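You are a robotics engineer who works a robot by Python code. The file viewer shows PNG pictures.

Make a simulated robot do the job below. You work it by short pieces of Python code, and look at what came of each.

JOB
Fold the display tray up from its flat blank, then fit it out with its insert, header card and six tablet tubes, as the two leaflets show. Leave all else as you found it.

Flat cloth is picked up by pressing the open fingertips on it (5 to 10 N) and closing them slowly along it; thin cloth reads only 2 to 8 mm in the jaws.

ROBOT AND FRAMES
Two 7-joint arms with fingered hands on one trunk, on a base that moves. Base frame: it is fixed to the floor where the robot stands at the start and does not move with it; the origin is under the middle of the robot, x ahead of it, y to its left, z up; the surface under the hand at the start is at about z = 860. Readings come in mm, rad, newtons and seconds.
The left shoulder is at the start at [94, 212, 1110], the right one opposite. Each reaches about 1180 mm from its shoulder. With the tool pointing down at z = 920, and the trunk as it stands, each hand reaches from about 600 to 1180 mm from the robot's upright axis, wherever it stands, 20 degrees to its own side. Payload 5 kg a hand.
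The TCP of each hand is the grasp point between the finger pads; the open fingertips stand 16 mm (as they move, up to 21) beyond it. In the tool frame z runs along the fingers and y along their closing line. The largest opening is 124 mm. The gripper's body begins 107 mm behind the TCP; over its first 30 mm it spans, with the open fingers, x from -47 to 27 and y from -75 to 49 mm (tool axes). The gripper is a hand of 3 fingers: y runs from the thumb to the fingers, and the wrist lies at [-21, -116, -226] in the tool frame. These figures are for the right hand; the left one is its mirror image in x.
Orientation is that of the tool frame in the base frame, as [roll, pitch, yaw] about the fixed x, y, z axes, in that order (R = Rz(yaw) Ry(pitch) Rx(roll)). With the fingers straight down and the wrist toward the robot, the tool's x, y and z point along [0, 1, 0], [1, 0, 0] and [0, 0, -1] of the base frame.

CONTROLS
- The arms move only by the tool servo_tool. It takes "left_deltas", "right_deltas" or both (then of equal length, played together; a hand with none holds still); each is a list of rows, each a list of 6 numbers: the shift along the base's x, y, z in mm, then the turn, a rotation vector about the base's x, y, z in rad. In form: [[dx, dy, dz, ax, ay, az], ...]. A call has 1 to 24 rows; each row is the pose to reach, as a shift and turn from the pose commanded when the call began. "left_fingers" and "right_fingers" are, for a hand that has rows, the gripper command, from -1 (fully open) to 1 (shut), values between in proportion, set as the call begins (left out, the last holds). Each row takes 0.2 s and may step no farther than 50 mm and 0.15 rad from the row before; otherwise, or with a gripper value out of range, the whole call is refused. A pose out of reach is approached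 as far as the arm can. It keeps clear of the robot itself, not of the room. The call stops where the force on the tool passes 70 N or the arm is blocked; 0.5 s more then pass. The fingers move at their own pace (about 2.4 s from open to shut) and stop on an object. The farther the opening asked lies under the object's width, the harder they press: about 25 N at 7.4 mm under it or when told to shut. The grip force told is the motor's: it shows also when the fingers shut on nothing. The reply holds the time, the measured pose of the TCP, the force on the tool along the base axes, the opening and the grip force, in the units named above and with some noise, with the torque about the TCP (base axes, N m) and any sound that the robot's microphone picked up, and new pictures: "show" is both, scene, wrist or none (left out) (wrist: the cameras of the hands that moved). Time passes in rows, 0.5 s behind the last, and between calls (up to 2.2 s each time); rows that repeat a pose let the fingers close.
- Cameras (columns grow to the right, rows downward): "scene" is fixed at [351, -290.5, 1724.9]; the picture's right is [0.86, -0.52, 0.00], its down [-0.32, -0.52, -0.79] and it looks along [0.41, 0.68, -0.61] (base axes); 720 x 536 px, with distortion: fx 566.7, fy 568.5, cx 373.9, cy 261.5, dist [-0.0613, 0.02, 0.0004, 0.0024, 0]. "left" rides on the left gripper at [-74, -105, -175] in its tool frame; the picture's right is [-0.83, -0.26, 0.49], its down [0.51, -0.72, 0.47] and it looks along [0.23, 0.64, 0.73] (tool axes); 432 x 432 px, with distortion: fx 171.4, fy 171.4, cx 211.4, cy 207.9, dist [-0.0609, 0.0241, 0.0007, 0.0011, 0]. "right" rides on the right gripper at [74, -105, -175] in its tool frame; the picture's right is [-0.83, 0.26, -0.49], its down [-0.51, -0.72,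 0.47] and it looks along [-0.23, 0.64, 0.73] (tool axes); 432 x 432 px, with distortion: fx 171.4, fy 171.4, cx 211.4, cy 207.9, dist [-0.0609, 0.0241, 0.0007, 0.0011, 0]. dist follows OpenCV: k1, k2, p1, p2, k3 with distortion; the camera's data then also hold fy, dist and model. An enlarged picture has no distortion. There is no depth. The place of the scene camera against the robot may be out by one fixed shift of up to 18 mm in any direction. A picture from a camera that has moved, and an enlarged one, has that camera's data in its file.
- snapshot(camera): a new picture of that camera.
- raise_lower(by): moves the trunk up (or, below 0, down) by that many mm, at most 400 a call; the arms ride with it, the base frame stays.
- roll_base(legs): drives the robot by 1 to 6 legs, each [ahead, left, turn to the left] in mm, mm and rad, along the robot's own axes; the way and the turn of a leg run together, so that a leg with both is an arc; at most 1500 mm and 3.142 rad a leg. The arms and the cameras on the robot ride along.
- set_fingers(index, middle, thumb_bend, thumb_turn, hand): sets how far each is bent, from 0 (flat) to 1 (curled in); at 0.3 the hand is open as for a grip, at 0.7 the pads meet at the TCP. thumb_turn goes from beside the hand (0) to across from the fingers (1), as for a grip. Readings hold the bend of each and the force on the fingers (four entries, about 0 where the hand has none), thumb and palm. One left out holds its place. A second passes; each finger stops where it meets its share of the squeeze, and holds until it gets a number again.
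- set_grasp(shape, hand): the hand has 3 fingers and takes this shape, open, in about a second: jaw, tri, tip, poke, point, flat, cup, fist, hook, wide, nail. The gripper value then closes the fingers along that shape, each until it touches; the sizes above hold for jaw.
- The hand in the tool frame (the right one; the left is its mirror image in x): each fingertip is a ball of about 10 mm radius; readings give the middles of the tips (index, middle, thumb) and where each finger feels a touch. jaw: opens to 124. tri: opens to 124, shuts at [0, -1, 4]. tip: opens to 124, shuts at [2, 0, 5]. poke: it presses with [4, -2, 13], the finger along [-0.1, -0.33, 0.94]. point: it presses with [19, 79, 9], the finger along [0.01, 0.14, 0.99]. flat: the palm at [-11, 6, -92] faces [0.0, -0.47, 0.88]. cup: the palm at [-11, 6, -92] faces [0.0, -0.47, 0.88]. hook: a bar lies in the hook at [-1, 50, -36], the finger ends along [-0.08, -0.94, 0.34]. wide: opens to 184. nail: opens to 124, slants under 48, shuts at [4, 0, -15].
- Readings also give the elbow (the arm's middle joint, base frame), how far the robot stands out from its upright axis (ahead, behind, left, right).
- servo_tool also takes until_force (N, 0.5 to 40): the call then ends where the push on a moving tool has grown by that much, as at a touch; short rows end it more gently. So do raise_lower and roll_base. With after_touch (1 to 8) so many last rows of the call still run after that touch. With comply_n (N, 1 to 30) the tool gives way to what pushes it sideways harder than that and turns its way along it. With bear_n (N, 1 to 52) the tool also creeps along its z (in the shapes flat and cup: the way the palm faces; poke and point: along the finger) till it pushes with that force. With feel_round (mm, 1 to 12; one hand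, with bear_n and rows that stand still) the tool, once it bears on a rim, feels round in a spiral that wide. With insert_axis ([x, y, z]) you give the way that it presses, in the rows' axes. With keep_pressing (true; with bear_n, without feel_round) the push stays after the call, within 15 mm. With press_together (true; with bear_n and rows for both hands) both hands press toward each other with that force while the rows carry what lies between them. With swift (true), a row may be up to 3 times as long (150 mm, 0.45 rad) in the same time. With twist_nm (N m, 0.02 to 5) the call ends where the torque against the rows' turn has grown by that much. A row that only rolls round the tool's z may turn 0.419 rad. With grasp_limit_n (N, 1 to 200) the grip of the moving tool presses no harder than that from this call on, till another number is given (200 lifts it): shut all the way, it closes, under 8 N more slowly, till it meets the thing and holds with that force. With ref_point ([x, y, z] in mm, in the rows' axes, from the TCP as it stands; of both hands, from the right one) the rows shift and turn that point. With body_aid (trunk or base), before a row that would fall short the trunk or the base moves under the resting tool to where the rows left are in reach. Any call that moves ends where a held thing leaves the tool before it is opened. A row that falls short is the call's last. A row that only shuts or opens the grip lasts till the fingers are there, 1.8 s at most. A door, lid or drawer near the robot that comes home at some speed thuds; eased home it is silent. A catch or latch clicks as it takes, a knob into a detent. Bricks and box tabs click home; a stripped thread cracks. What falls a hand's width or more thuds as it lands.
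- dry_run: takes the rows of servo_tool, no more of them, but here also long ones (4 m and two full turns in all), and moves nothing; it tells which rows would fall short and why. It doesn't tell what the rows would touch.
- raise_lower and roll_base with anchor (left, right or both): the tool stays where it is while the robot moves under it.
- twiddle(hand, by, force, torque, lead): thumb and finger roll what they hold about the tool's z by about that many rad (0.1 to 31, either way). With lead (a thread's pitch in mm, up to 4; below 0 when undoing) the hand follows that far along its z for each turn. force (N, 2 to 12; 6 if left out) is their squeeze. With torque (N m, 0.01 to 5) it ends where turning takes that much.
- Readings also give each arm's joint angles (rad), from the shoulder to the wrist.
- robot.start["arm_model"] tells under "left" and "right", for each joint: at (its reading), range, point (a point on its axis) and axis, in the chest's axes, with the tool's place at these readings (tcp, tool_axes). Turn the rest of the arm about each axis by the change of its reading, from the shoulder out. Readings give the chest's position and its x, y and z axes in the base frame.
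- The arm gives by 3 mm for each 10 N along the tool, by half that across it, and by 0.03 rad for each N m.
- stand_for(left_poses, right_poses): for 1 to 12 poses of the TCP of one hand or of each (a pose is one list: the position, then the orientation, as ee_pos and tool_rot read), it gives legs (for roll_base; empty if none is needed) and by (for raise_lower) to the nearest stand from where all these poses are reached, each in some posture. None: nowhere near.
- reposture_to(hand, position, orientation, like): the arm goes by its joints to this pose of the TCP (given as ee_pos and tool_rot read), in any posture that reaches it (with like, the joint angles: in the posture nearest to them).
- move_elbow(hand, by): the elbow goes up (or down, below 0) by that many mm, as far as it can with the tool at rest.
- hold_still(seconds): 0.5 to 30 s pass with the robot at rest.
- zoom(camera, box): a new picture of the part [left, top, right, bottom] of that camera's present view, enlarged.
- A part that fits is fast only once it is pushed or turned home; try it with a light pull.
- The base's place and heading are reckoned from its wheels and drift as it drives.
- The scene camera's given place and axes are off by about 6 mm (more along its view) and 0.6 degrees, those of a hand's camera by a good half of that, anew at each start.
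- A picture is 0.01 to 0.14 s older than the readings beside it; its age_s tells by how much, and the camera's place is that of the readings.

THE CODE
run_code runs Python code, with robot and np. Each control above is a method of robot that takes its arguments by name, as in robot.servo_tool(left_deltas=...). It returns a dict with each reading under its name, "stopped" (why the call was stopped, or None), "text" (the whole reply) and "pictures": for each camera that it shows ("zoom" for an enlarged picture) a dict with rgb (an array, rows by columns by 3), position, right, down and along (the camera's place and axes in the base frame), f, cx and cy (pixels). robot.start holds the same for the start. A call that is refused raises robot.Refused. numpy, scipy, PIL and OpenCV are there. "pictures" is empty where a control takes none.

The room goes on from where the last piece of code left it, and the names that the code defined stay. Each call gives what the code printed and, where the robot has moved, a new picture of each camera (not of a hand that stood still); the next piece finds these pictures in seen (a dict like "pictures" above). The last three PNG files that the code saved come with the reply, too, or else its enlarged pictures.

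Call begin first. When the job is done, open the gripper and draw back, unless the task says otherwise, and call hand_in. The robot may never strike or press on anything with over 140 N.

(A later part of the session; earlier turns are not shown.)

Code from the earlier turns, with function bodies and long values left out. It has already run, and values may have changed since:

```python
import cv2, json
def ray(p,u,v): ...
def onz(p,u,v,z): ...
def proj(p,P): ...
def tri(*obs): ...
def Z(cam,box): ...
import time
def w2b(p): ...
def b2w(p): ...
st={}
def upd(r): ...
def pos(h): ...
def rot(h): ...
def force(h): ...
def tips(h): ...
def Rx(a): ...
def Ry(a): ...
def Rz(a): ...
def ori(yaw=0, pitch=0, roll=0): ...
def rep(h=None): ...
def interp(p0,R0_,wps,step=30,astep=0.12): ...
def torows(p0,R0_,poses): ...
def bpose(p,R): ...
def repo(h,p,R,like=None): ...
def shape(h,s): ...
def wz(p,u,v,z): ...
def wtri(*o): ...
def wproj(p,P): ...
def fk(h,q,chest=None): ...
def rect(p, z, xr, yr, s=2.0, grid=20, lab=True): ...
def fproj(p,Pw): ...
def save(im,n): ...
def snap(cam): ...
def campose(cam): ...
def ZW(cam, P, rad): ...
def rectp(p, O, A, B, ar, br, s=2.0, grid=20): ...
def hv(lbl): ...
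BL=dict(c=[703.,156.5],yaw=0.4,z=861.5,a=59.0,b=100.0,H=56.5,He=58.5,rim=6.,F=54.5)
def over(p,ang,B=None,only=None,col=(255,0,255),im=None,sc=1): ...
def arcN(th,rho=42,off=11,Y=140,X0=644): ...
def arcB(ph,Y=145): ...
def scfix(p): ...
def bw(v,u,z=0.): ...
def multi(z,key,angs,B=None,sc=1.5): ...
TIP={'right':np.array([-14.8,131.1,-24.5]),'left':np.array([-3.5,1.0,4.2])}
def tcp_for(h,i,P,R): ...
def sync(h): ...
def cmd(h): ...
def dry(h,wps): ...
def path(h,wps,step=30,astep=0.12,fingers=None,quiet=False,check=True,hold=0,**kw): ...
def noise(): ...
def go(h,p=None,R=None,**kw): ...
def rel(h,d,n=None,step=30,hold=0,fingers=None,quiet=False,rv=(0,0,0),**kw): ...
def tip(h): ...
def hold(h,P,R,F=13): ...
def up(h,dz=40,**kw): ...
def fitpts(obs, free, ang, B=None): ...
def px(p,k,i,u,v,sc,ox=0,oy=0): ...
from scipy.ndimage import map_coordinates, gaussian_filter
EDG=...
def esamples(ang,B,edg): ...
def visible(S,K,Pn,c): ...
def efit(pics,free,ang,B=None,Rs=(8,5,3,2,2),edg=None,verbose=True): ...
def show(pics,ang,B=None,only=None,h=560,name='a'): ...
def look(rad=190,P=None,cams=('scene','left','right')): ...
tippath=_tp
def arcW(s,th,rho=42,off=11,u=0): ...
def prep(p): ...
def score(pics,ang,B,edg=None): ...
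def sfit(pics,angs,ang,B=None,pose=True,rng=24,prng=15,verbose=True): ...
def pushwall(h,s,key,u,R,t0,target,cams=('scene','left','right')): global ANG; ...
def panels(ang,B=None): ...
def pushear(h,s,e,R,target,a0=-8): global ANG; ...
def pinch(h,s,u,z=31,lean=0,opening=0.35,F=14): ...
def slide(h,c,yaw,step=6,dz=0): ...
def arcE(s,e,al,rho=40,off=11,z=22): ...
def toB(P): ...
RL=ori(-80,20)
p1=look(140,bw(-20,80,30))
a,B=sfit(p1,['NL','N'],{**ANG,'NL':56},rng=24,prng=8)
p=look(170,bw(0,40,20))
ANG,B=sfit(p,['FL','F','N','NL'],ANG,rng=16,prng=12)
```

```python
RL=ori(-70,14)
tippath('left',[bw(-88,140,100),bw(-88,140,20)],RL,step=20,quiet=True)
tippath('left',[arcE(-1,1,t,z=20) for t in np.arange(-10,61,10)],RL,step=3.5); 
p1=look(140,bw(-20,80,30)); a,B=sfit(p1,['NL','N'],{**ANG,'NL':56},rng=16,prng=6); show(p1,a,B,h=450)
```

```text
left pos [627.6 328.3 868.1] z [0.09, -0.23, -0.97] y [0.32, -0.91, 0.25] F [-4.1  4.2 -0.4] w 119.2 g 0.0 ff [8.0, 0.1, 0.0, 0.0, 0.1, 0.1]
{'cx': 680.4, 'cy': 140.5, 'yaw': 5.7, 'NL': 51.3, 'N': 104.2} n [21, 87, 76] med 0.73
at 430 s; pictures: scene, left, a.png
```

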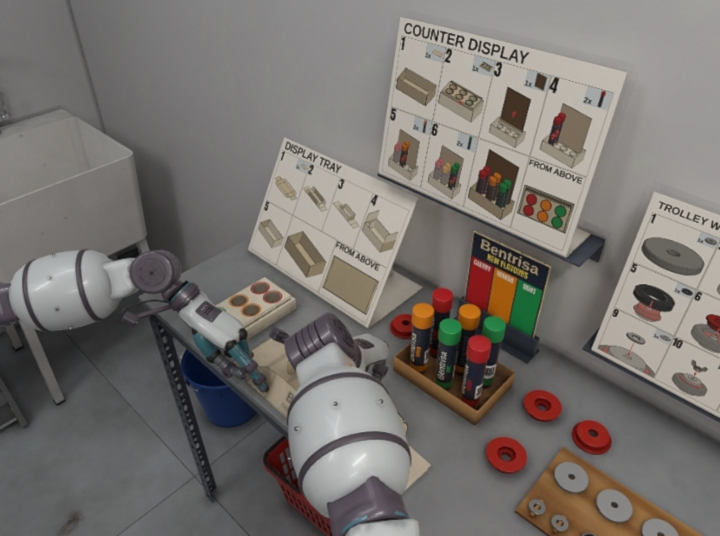

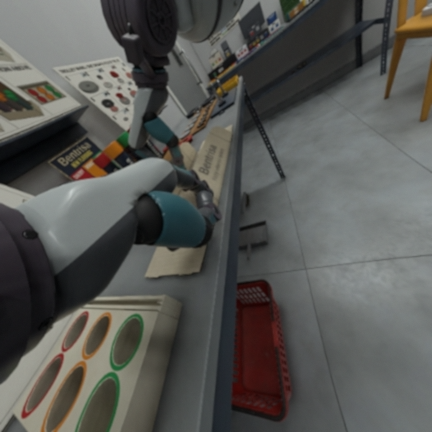

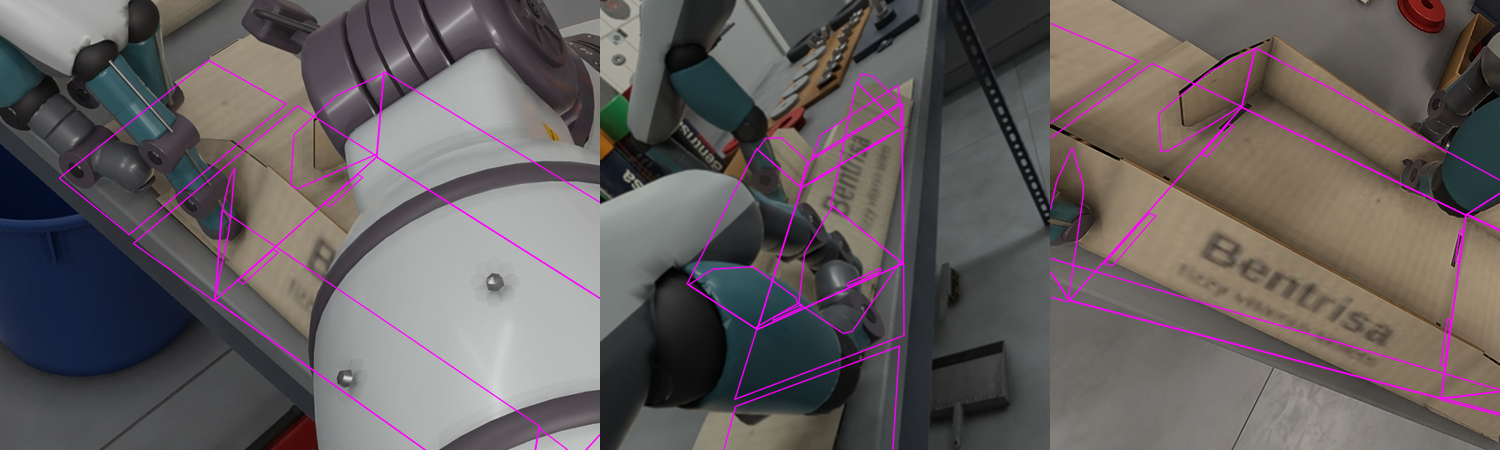

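```python
tippath('left',[arcE(-1,1,t,z=20) for t in np.arange(50,-11,-10)]+[bw(-90,140,22)],RL,step=4)
up('left',90)
go('left',[670,330,975],ori(-35),quiet=True)
BL.update(c=[690,135],yaw=0); ANG.update(N=98,F=82,NL=0)
p=look(170,bw(0,40,20)); ANG,B=sfit(p,['FL','F','N','NL'],ANG,rng=20,prng=15); BL.update(B); show(p,ANG,h=500); rep('right'); print(st['right_fingertips'])
```

```text
left pos [568.5 333.  868.4] z [0.09, -0.23, -0.97] y [0.33, -0.91, 0.25] F [-0.7  0.5  0.8] w 0.1 g 0.1 ff [0.0, 0.0, 0.0, 0.0, 0.0, 0.1]
{'cx': 685.1, 'cy': 138.6, 'yaw': 0.6, 'FL': 78.1, 'F': 79.6, 'N': 95.0, 'NL': -0.2} n [82, 283, 255] med 0.47
right pos [747.9 110.2 888.6] z [0.0, 0.01, -1.0] y [1.0, 0.07, 0.0] F [0.3 2.9 8.9] w 0.0 g 25.0 ff [16.9, 9.6, 0.0, 0.1, 27.6, 0.0]
[[8.2, 4.3, 5.3], [-15.6, 4.5, 5.5], [-0.4, -11.5, 3.6]]
at 437 s; pictures: scene, left, a.png
```

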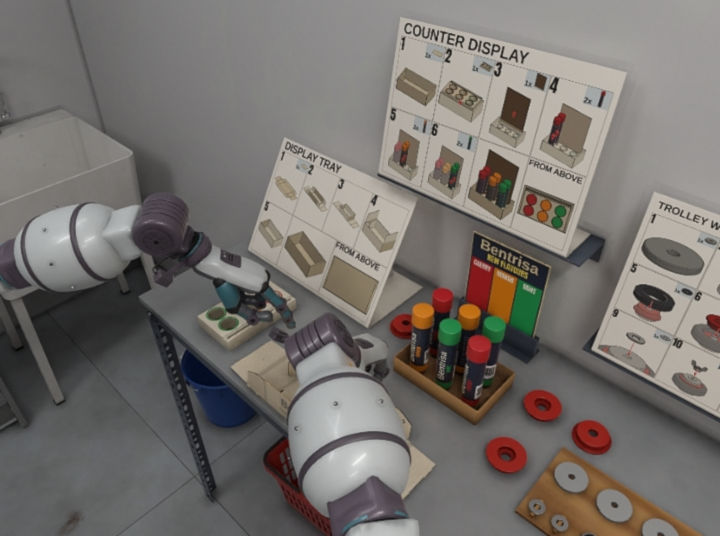

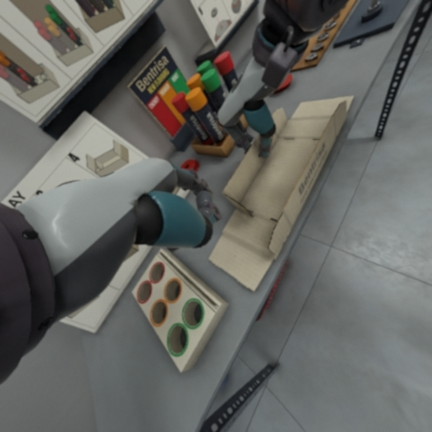

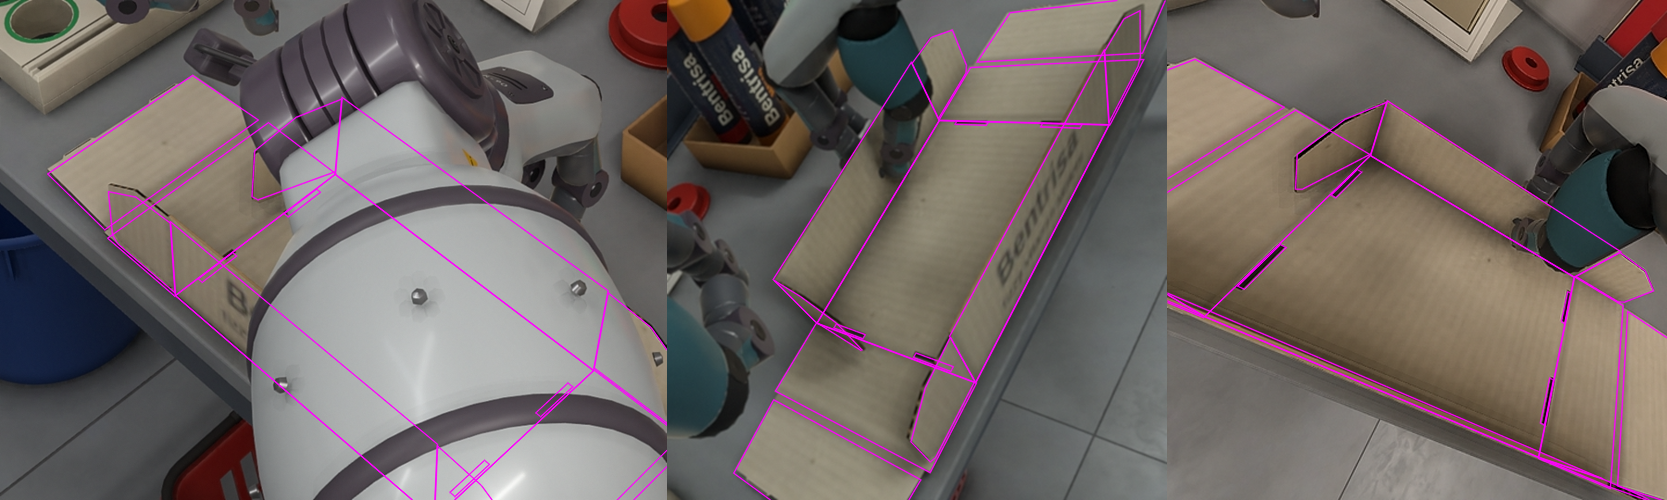

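```python
RL=ori(-85,14)
tippath('left',[bw(22,135,100),bw(22,135,24)],RL,step=20,quiet=True)
tippath('left',[arcE(1,1,t,z=24,rho=38) for t in (75,85,95,105,115,124)],RL,step=3.5); 
p1=look(140,bw(20,80,30)); a,B=sfit(p1,['FL'],{**ANG,'FL':120},rng=16,prng=4); show(p1,a,B,h=400)
tippath('left',[arcE(1,1,t,z=24,rho=38) for t in (115,105,95,85)]+[bw(22,130,24),bw(22,135,100)],RL,step=8,quiet=True)
go('left',[670,330,975],ori(-35),quiet=True)
p=look(170,bw(0,40,20)); ANG,B=sfit(p,['FL','F','N','NL'],ANG,rng=16,prng=8); BL.update(B); show(p,ANG,h=400,name='b')
```

```text
left pos [720.5 298.4 871.3] z [0.02, -0.24, -0.97] y [0.09, -0.97, 0.24] F [-0.2  0.4  0.2] w 0.1 g 0.1 ff [0.6, 0.1, 0.0, 0.0, 0.0, 0.0]
{'cx': 685.5, 'cy': 138.4, 'yaw': 0.6, 'FL': 129.9} n [64, 253, 143] med 0.69
{'cx': 684.8, 'cy': 138.5, 'yaw': 0.6, 'FL': 89.4, 'F': 79.0, 'N': 94.8, 'NL': 0.2} n [90, 284, 268] med 0.46
at 449 s; pictures: scene, a.png, b.png
```

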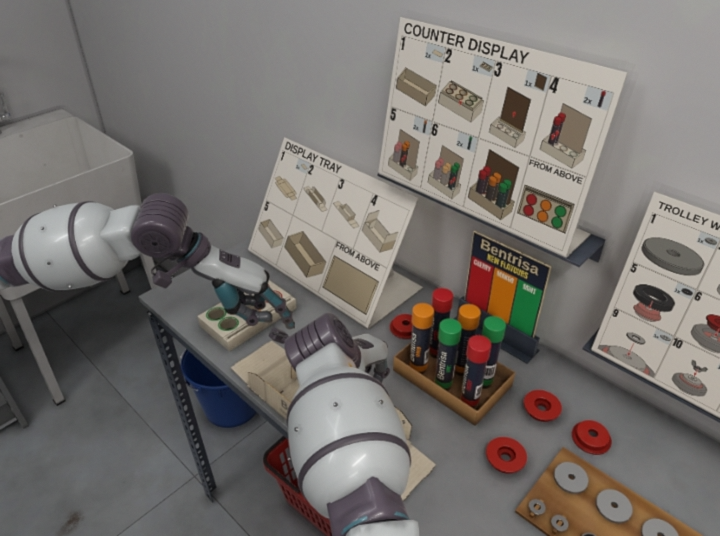

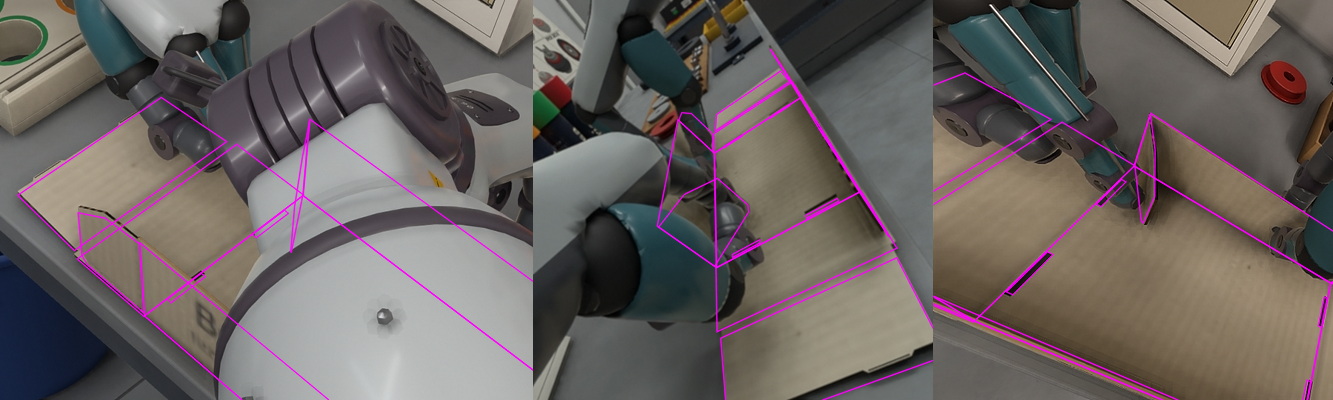

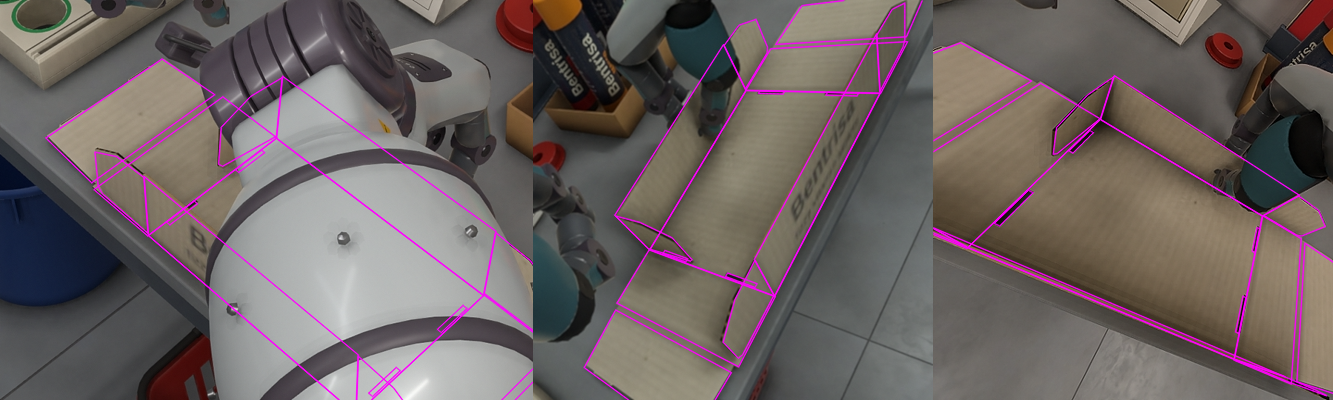

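```python
def release(h,opening=0.45,dz=70):
    rel(h,[0,0,0],n=4,fingers=opening,quiet=True); up(h,dz,step=15)
rel('right',[0,0,2],quiet=True)
release('right')
p=look(190); ANG,B=sfit(p,['FL','F','N','NL'],ANG,rng=10,prng=8); BL.update(B)
pinch('right',-1,-15,F=25)
rel('right',[0,0,0],n=6,bear_n=6,keep_pressing=True,quiet=True)
rel('right',[-6,0,0],n=4,bear_n=6,keep_pressing=True)
p=look(170,bw(0,40,20)); ANG,B=sfit(p,['FL','F','N','NL'],{**ANG,'N':86},rng=12,prng=8); BL.update(B); show(p,ANG,h=450)
```

```text
{'cx': 684.8, 'cy': 138.0, 'yaw': 1.3, 'FL': 89.9, 'F': 80.2, 'N': 93.2, 'NL': 0.6} n [90, 296, 277] med 0.42
right pos [628.5 119.4 890.8] z [-0.0, -0.0, -1.0] y [1.0, 0.03, -0.0] F [0.2 0.2 0.7] w 0.1 g 25.3 ff [13.9, 9.1, 0.0, 0.0, 23.0, 0.0]
[[13.0, 2.8, 3.8], [-15.0, 9.1, 4.2], [-1.9, -10.2, 3.4]]
right pos [623.  120.  890.2] z [-0.0, -0.0, -1.0] y [1.0, 0.03, -0.0] F [ 1.2 -0.5  6.1] w 0.1 g 25.2 ff [18.6, 8.1, 0.0, 0.0, 25.2, 0.0]
{'cx': 685.5, 'cy': 144.1, 'yaw': 5.9, 'FL': 79.6, 'F': 82.3, 'N': 81.3, 'NL': -8.7} n [81, 179, 125] med 0.58
at 464 s; pictures: scene, right, a.png
```

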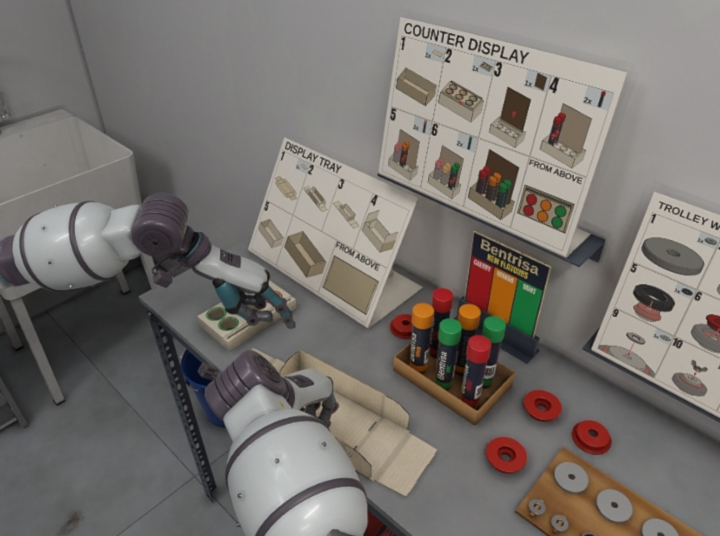

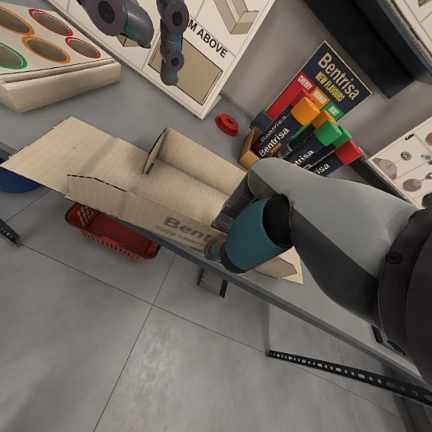

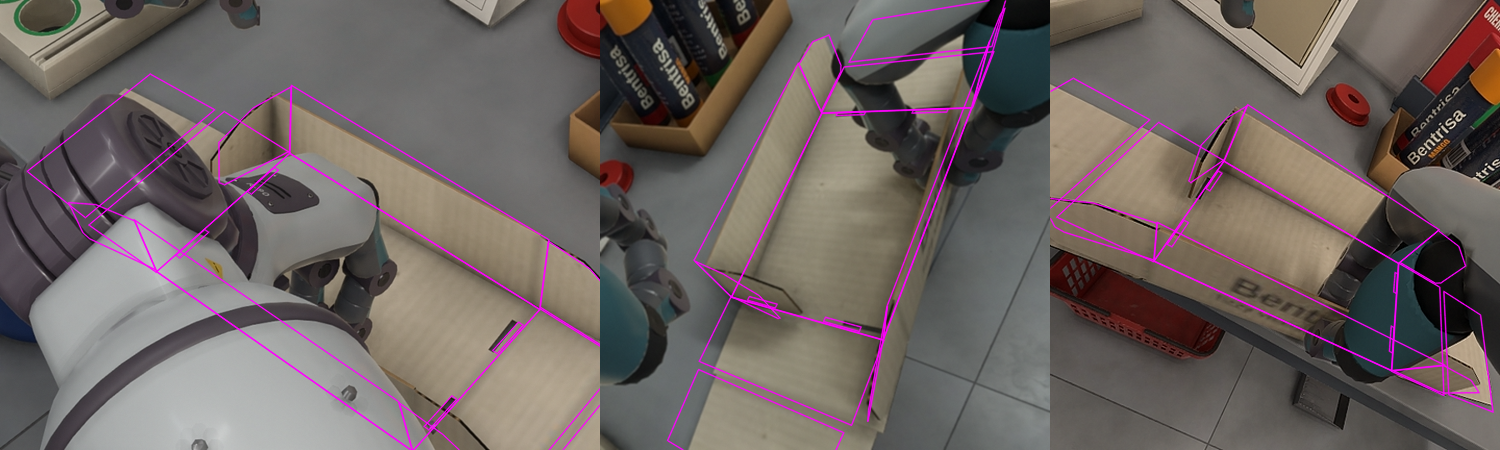

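```python
BL.update(roll=0.,pitch=0.)
_pan2=panels
def panels(ang,B=None):
    B=dict(B or BL);B['R']=Rz(B['yaw'])@Ry(B.get('roll',0))@Rx(B.get('pitch',0));return _pan2(ang,B)
def gfit(pics,angs,ang,B=None,prng=14,yr=8,rng=14,tilt=False,verbose=True):
    B=dict(B or BL);B.update(roll=0.,pitch=0.,z=861.);ang=dict(ang)
    S,T,K,Pn=esamples(ang,B,EDG);O=np.array([*B['c'],0]);Sb=S-O
    maps=[]
    for p in pics:
        g,c=prep(p);gy,gx=np.gradient(g);cy_,cx_=np.gradient(c);m=cv2.dilate((c>11).astype(np.uint8),np.ones((7,7)))
        vis=visible(S,K,Pn,b2w(p['position']));uv=fproj(p,S);t=fproj(p,S+T)-uv;t/=np.linalg.norm(t,axis=1)[:,None]+1e-9
        oi=np.round(np.arctan2(t[:,0],-t[:,1])/np.pi*8).astype(int)%8;E=[]
        for o in range(8):
            n=np.array([np.cos(o*np.pi/8),np.sin(o*np.pi/8)])
            e=abs(gx*n[0]+gy*n[1])*2.4+abs(cx_*n[0]+cy_*n[1])*6-.7*(abs(-gx*n[1]+gy*n[0])*2.4+abs(-cx_*n[1]+cy_*n[0])*6)
            E.append(gaussian_filter(cv2.dilate((np.clip(e,0,18)*m).astype(np.float32),np.ones((3,3))),1.5))
        maps.append((p,vis,oi,np.array(E)))
    D=np.array([[x,y,0] for x in np.arange(-prng,prng+.1,1.75) for y in np.arange(-prng,prng+.1,1.75)]);res=[]
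    for dy in np.arange(-yr,yr+.1,.8):
        Q=(Sb@Rz(dy).T+O)[None]+D[:,None];tot=np.zeros(len(D))
        for p,vis,oi,E in maps:
            uv=np.round(fproj(p,Q[:,vis].reshape(-1,3))).astype(int).reshape(len(D),-1,2);Hh,Ww=E.shape[1:]
            ok=(uv[...,0]>=0)&(uv[...,0]<Ww)&(uv[...,1]>=0)&(uv[...,1]<Hh)
            tot+=(E[oi[vis][None],np.clip(uv[...,1],0,Hh-1),np.clip(uv[...,0],0,Ww-1)]*ok).sum(1)
        j=tot.argmax();res.append((tot[j],dy,D[j]))
    res.sort(key=lambda r:-r[0]);best=None
    for s_,dy,d in res[:3]:
        B2=dict(B);B2['yaw']=B['yaw']+dy;B2['c']=[B['c'][0]+d[0],B['c'][1]+d[1]]
        a2,B2=sfit(pics,angs,ang,B2,pose=False,rng=rng,verbose=False) if angs else (ang,B2)
        a2,B2=efit(pics,['cx','cy','yaw']+list(angs)+(['roll','pitch','z'] if tilt else []),a2,B2,Rs=(3,2,2),verbose=False)
        sc_=score(pics,a2,B2)
        if best is None or sc_>best[0]:best=(sc_,a2,B2)
    _,a2,B2=best
    if verbose: print('c',np.round(B2['c'],1),'yaw %.1f'%B2['yaw'],{k:round(float(a2[k]),1) for k in angs},('roll %.1f pitch %.1f z %.1f'%(B2['roll'],B2['pitch'],B2['z']) if tilt else ''),'score %d'%best[0])
    return a2,B2
t0=time.time()
ANG={'FL':89,'F':81,'N':86,'NL':0}
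a,B=gfit(p,['FL','F','N','NL'],ANG,tilt=True); print(time.time()-t0); show(p,a,B,h=450)
```

```text
c [677.4 143.8] yaw 9.4 {'FL': 89.0, 'F': 78.7, 'N': 96.1, 'NL': -0.4} roll -1.4 pitch 0.2 z 861.7 score 8382
30.55814027786255
at 464 s; pictures: a.png
```

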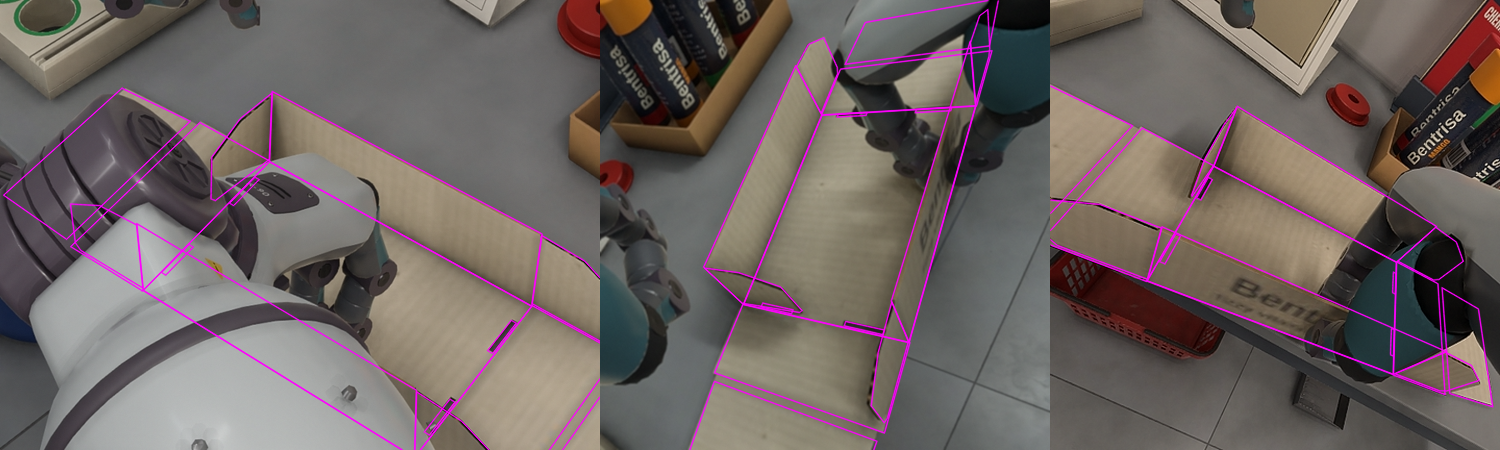

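```python
ANG=a; BL.update(B); BL.update(roll=0.,pitch=0.,z=861.)
RL=ori(-72,14)
tippath('left',[bw(-88,140,100),bw(-88,140,17)],RL,step=20,quiet=True)
for t in (-10,5,20,35,50):
    tippath('left',[arcE(-1,1,t,z=17)],RL,step=3,quiet=True); print(t,st['left_finger forces'][:2],force('left'))
    if st['left_finger forces'][0]>3.5: break
p1=look(150,bw(-10,50,30)); a,B=gfit(p1,['NL','N'],{**ANG,'NL':t-12,'N':92},rng=24); show(p1,a,B,h=450)
```

```text
-10 [0.0, 0.1] [-0.2  0.5  0.1]
5 [0.2, 0.1] [ 0.5 -0.3  0.6]
20 [1.0, 0.0] [-0.4  0.7 -0.3]
35 [1.9, 0.0] [-1.5 -0.2  0.9]
50 [2.0, 0.1] [-0.7  1.8 -0.5]
c [678.  138.8] yaw 2.8 {'NL': 38.3, 'N': 95.1}  score 5900
at 473 s; pictures: scene, left, a.png
```

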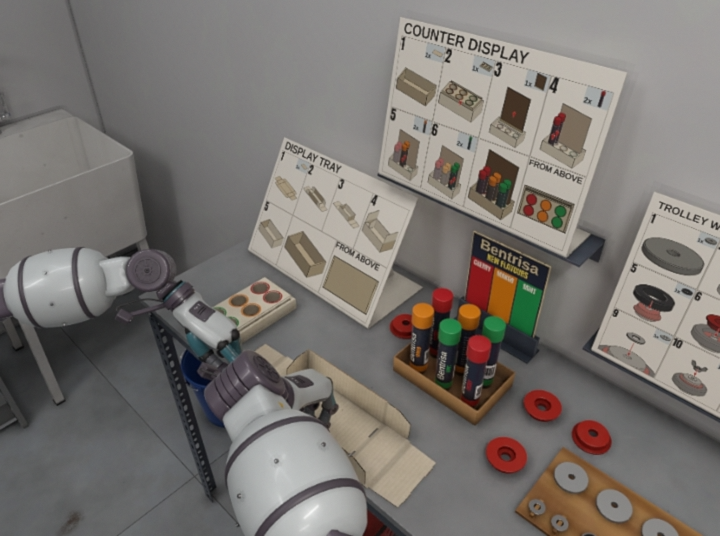

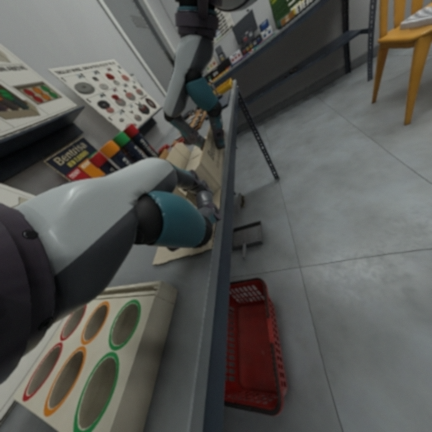

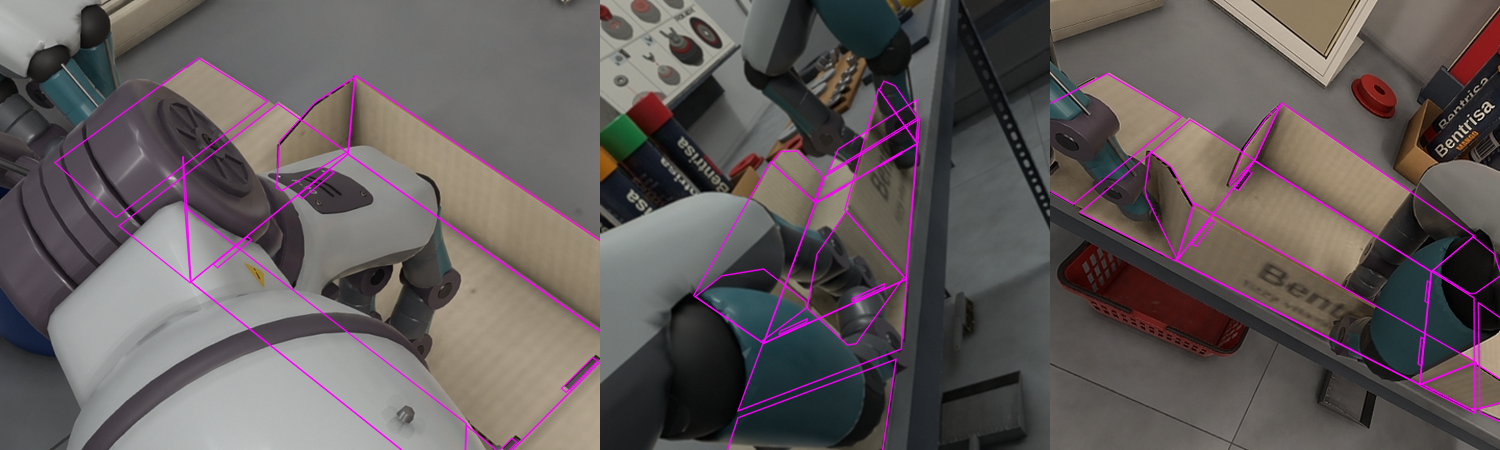

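```python
ANG=a; BL.update(B)
def earstate(h,s,e):
    key=('F' if s>0 else 'N')+('L' if e>0 else 'R'); q=toB(tips(h)[0]); t=np.radians(ANG[key])
    d=np.array([s*q[0]-58-q[2]*np.cos(np.radians(ANG[key[0]])),e*q[1]-99]); rho=d@[-np.sin(t),np.cos(t)]; print('rho %.1f off %.1f z %.1f'%(rho,d@[np.cos(t),np.sin(t)],q[2])); return rho
r0=earstate('left',-1,1)
for t in (50,62,75,88,100,112,122):
    tippath('left',[arcE(-1,1,t,z=17,rho=min(max(r0,33),40))],RL,step=3,quiet=True); print(t,st['left_finger forces'][:2],force('left'))
    if st['left_finger forces'][0]>4.5: break
p1=look(150,bw(-10,50,30)); a,B=gfit(p1,['NL','N'],{**ANG,'NL':t,'N':92},rng=24); show(p1,a,B,h=450)
```

```text
rho 30.2 off 15.4 z 19.1
50 [1.3, 0.1] [-0.3  0.3 -0.7]
62 [1.6, 0.1] [-1.4  0.7  1.1]
75 [1.6, 0.0] [-0.6  1.  -0.6]
88 [1.5, 0.0] [-0.4  1.6 -0.4]
100 [0.9, 0.0] [ 0.8  0.5 -0.5]
112 [0.8, 0.1] [-0.5  0.7  0.2]
122 [0.6, 0.1] [0.8 0.5 0. ]
c [679.4 138.2] yaw 2.4 {'NL': 130.0, 'N': 94.6}  score 5668
at 480 s; pictures: scene, left, a.png
```

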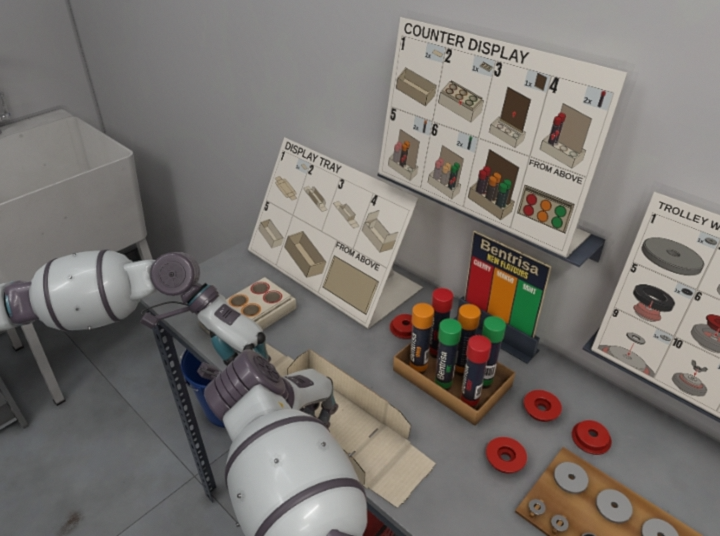

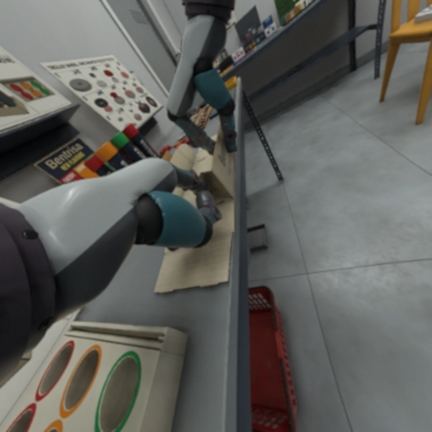

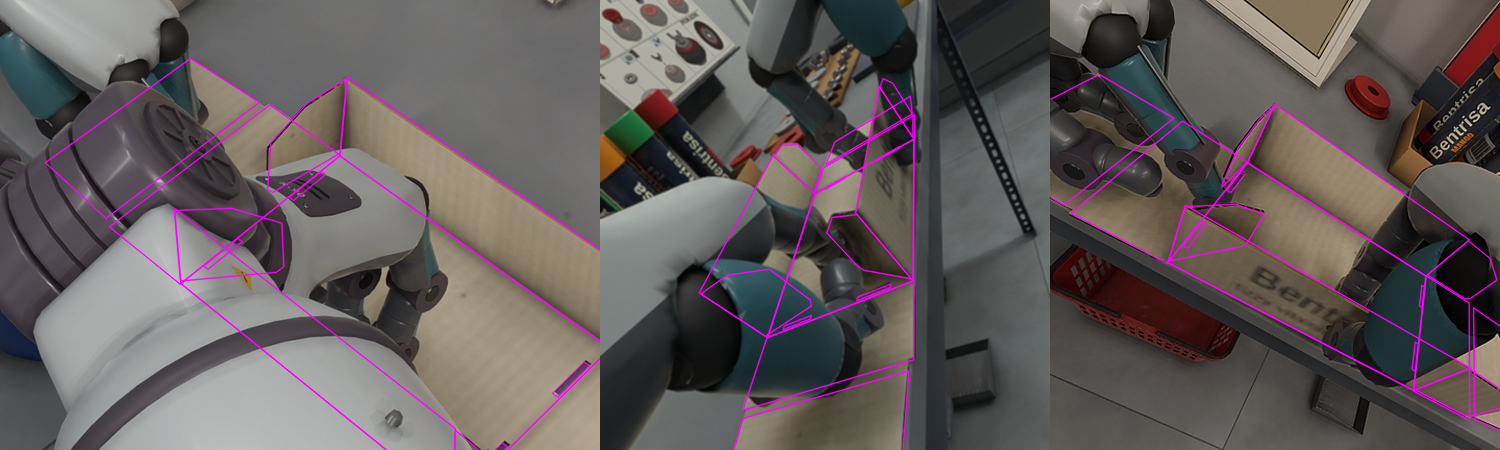

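```python
BL.update(B)
tippath('left',[arcE(-1,1,t,z=17,rho=33) for t in (112,100,88,78)]+[bw(-24,130,19),bw(-24,135,100)],RL,step=8,quiet=True)
go('left',[670,330,975],ori(-25),quiet=True)
rel('right',[0,0,2],quiet=True)
release('right')
go('right',[660,-80,975],ori(30),quiet=True)
shape('right','point'); shape('left','jaw'); upd(robot.hold_still(seconds=1.0)); print(st['right_fingertips'],st['right_bend'])
TIP['right']=np.array(st['right_fingertips'][0])
p=look(200); ANG,B=gfit(p,['FL','NL','N','F'],{**ANG,'NL':89,'N':93},rng=14); BL.update(B); show(p,ANG,h=450)
```

```text
[[19.3, 76.8, 0.0], [-14.0, -9.2, -69.5], [22.8, 37.3, -32.7]] [0.28, 1.0, 0.99, 0.86]
c [678.8 141.3] yaw 4.3 {'FL': 90.8, 'NL': 88.3, 'N': 92.5, 'F': 78.2}  score 12596
at 496 s; pictures: scene, right, left, a.png
```

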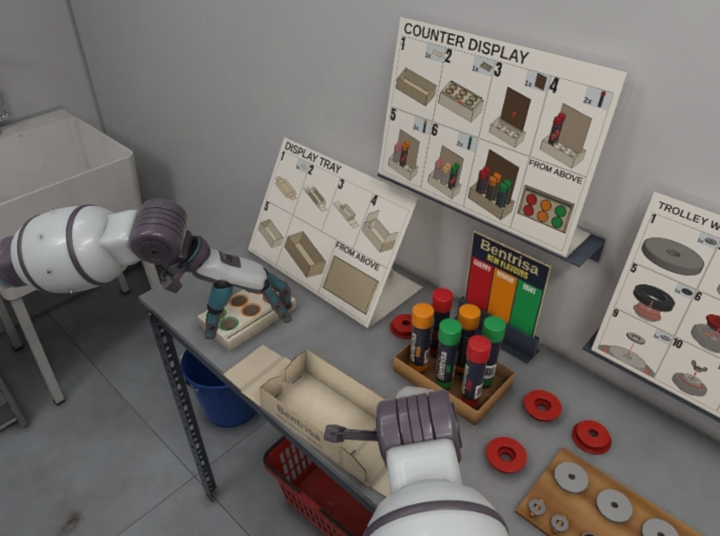

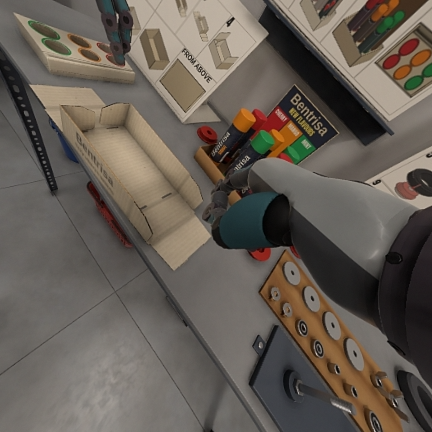

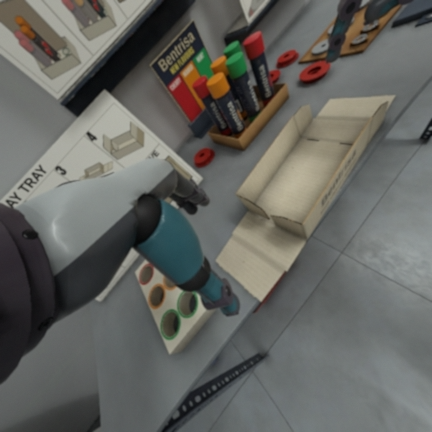

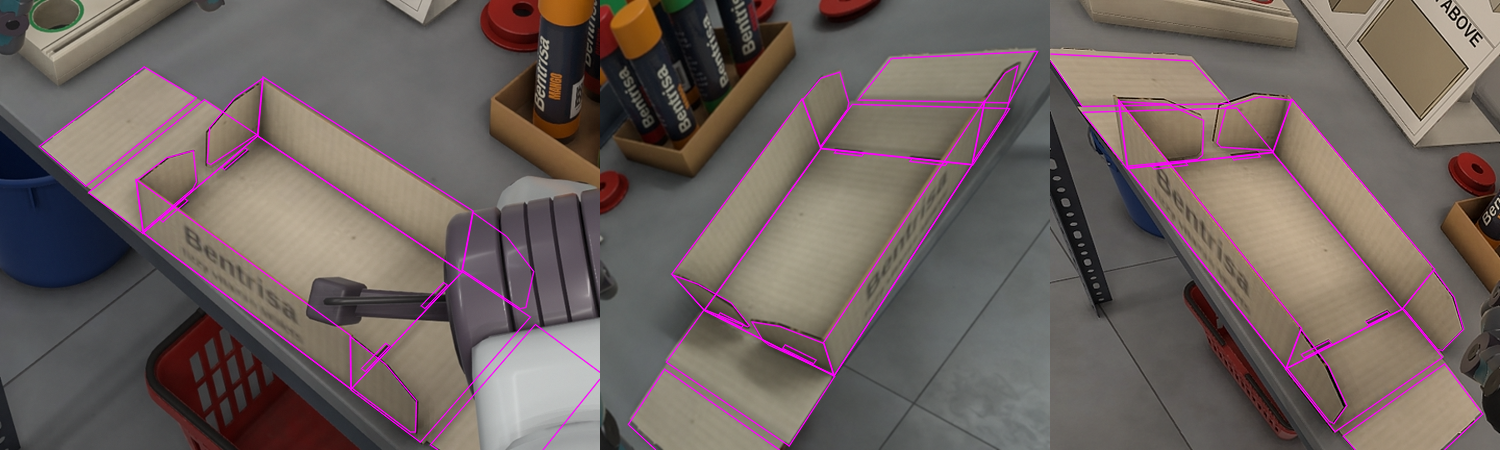

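```python
pinch('left',-1,10,F=25)
rel('left',[0,0,0],n=6,bear_n=6,keep_pressing=True)
p=look(190,bw(0,-30,20)); ANG,B=gfit(p,['N','F','NR'],ANG,rng=10,yr=12); BL.update(B); show(p,ANG,h=400)
```

```text
left pos [620.9 147.2 891.5] z [-0.0, -0.0, -1.0] y [1.0, 0.08, -0.0] F [-0.1 -0.5 -0.9] w 0.0 g 25.0 ff [15.3, 8.0, 0.0, 0.0, 23.4, 0.1]
[[-11.7, 4.6, 4.5], [15.0, 7.0, 4.1], [-1.6, -10.1, 3.2]]
left pos [621.1 147.2 890.9] z [0.0, 0.0, -1.0] y [1.0, 0.08, 0.0] F [-0.9  0.5  6.2] w 0.0 g 25.2 ff [15.7, 8.7, 0.1, 0.0, 24.8, 0.1]
c [678.3 137.4] yaw 2.0 {'N': 93.7, 'F': 78.3, 'NR': -2.1}  score 7301
at 506 s; pictures: scene, left, a.png
```

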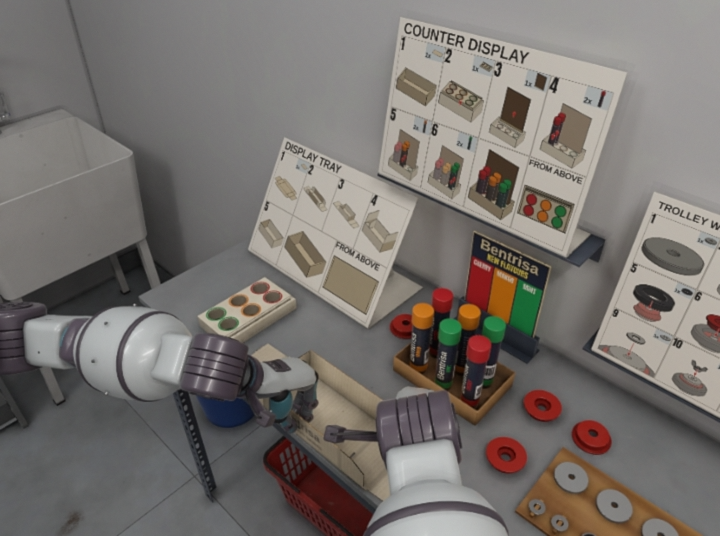

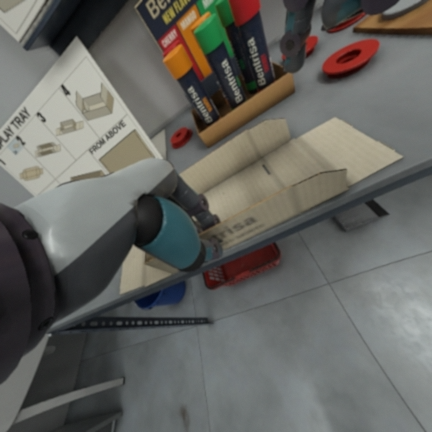

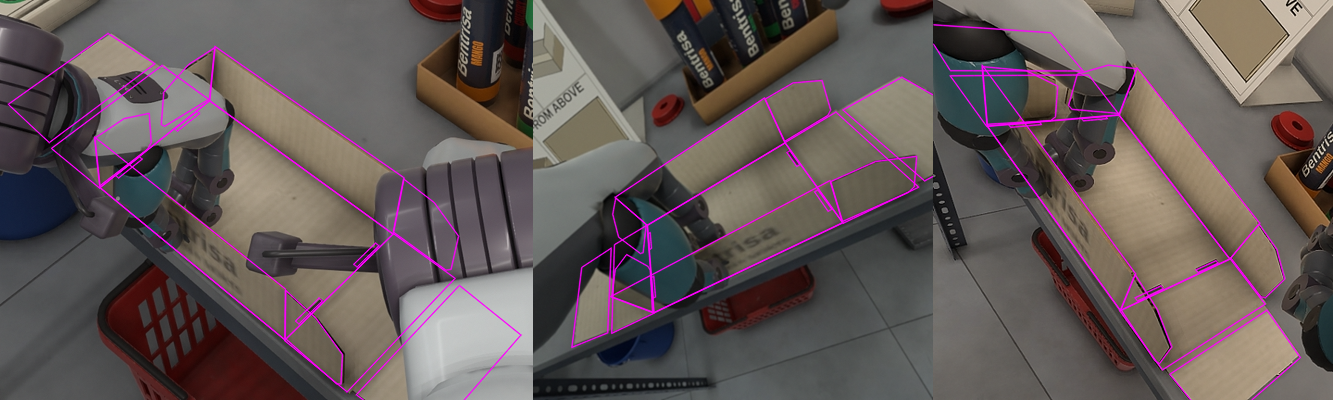

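```python
def ear_run(h,s,e,R,z=17,final=122):
    global ANG
    key=('F' if s>0 else 'N')+('L' if e>0 else 'R')
    tippath(h,[bw(s*90,e*140,100),bw(s*90,e*140,z)],R,step=20,quiet=True)
    for t in (-10,5,20,35,50):
        tippath(h,[arcE(s,e,t,z=z)],R,step=3,quiet=True); f=st[h+'_finger forces'][:2]; print(t,f,end='; ')
        if max(f)>3.5: print('too stiff'); return None
    p1=look(150,bw(s*10,e*50,30)); a,B=gfit(p1,[key,key[0]],{**ANG,key:40},rng=20); show(p1,a,B,h=330,name='a')
    if not 25<a[key]<62: return None
    ANG=a; BL.update(B); r0=min(max(earstate(h,s,e),33),40)
    for t in (50,62,75,88,100,112,final):
        tippath(h,[arcE(s,e,t,z=z,rho=r0)],R,step=3,quiet=True); f=st[h+'_finger forces'][:2]; print(t,f,end='; ')
        if max(f)>4.5: print('too stiff'); return None
    p1=look(150,bw(s*10,e*50,30)); a,B=gfit(p1,[key,key[0]],{**ANG,key:128},rng=16,prng=8,yr=5); show(p1,a,B,h=330,name='b'); BL.update(B)
    return a,r0
RR=ori(76,14)
res=ear_run('right',-1,-1,RR)
```

```text
-10 [0.1, 0.0]; 5 [0.5, 0.1]; 20 [0.8, 0.1]; 35 [0.5, 0.1]; 50 [0.6, 0.0]; c [679.1 141.2] yaw 3.8 {'NR': 48.3, 'N': 94.4}  score 7065
rho 36.9 off 14.7 z 16.8
50 [0.4, 0.0]; 62 [0.4, 0.1]; 75 [0.3, 0.1]; 88 [0.9, 0.0]; 100 [0.4, 0.0]; 112 [0.4, 0.0]; 122 [0.4, 0.0]; c [679.4 140.7] yaw 3.7 {'NR': 124.6, 'N': 94.3}  score 6506
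at 524 s; pictures: scene, right, a.png, b.png
```

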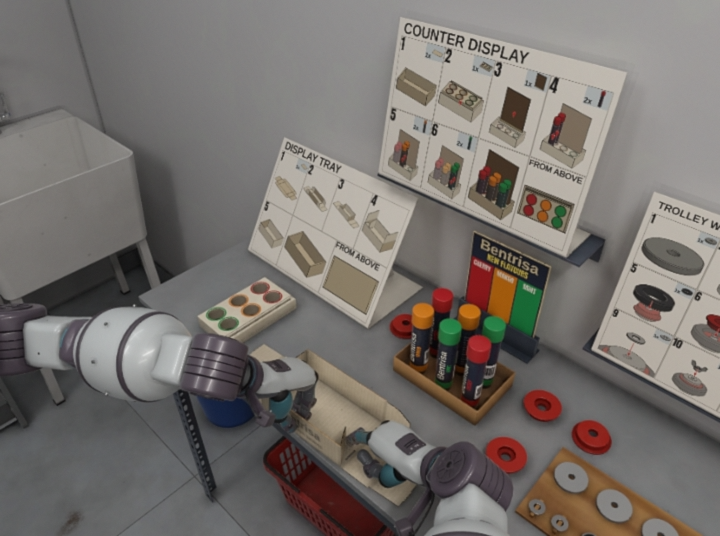

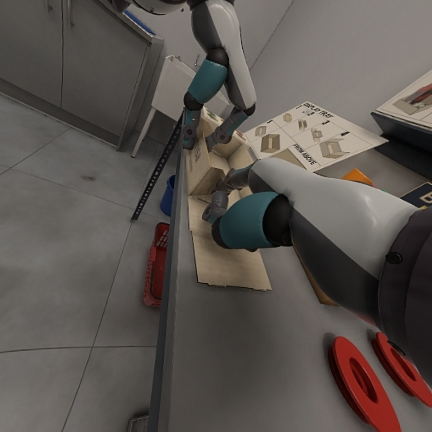

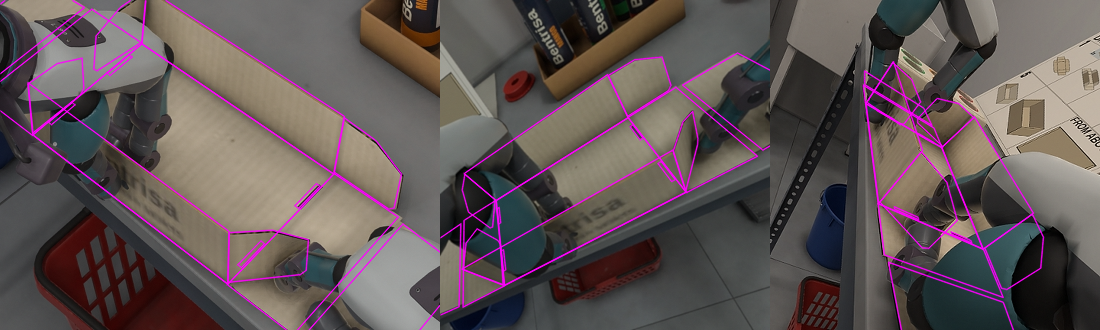

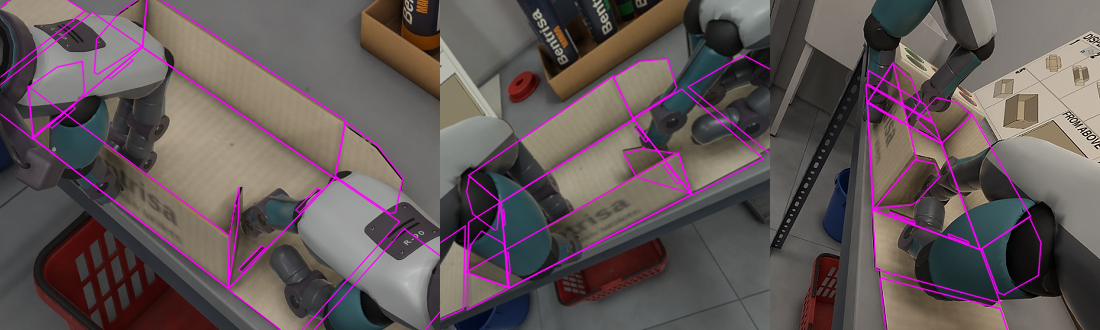

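```python
tippath('right',[arcE(-1,-1,126,z=17,rho=37)],RR,step=2,quiet=True,hold=3)
tippath('right',[arcE(-1,-1,t,z=17,rho=37) for t in (112,100,88,78)]+[bw(-22,-130,19),bw(-22,-135,100),bw(0,-190,110)],RR,step=8,quiet=True)
go('right',[670,-100,965],ori(40),quiet=True)
rel('left',[0,0,2],quiet=True)
release('left')
p=look(190,bw(0,-30,20)); ANG,B=gfit(p,['N','F','NR'],{**ANG,'NR':88},rng=10,prng=8,yr=5); BL.update(B)
pinch('left',1,10,F=25)
rel('left',[0,0,0],n=6,bear_n=5,keep_pressing=True)
p=look(190,bw(0,-30,20)); ANG,B=gfit(p,['N','F','NR','FR'],ANG,rng=10,yr=12); BL.update(B); show(p,ANG,h=400)
```

```text
c [679.2 140.4] yaw 3.9 {'N': 93.8, 'F': 78.8, 'NR': 85.3}  score 9256
left pos [743.5 154.7 892.3] z [-0.0, -0.0, -1.0] y [1.0, 0.07, -0.0] F [0.  0.7 0.4] w 0.2 g 24.5 ff [13.5, 7.6, 0.1, 0.1, 21.1, 0.0]
[[-9.4, 5.4, 3.6], [15.3, 6.3, 4.0], [-0.1, -11.6, 2.8]]
left pos [743.3 154.3 891.9] z [0.0, -0.0, -1.0] y [1.0, 0.07, 0.0] F [ 0.5 -2.8  5.7] w 0.2 g 25.0 ff [14.8, 9.8, 0.0, 0.1, 24.8, 0.0]
c [679.4 146. ] yaw -1.7 {'N': 93.7, 'F': 80.7, 'NR': 86.4, 'FR': -0.7}  score 12532
at 546 s; pictures: scene, right, left, a.png
```

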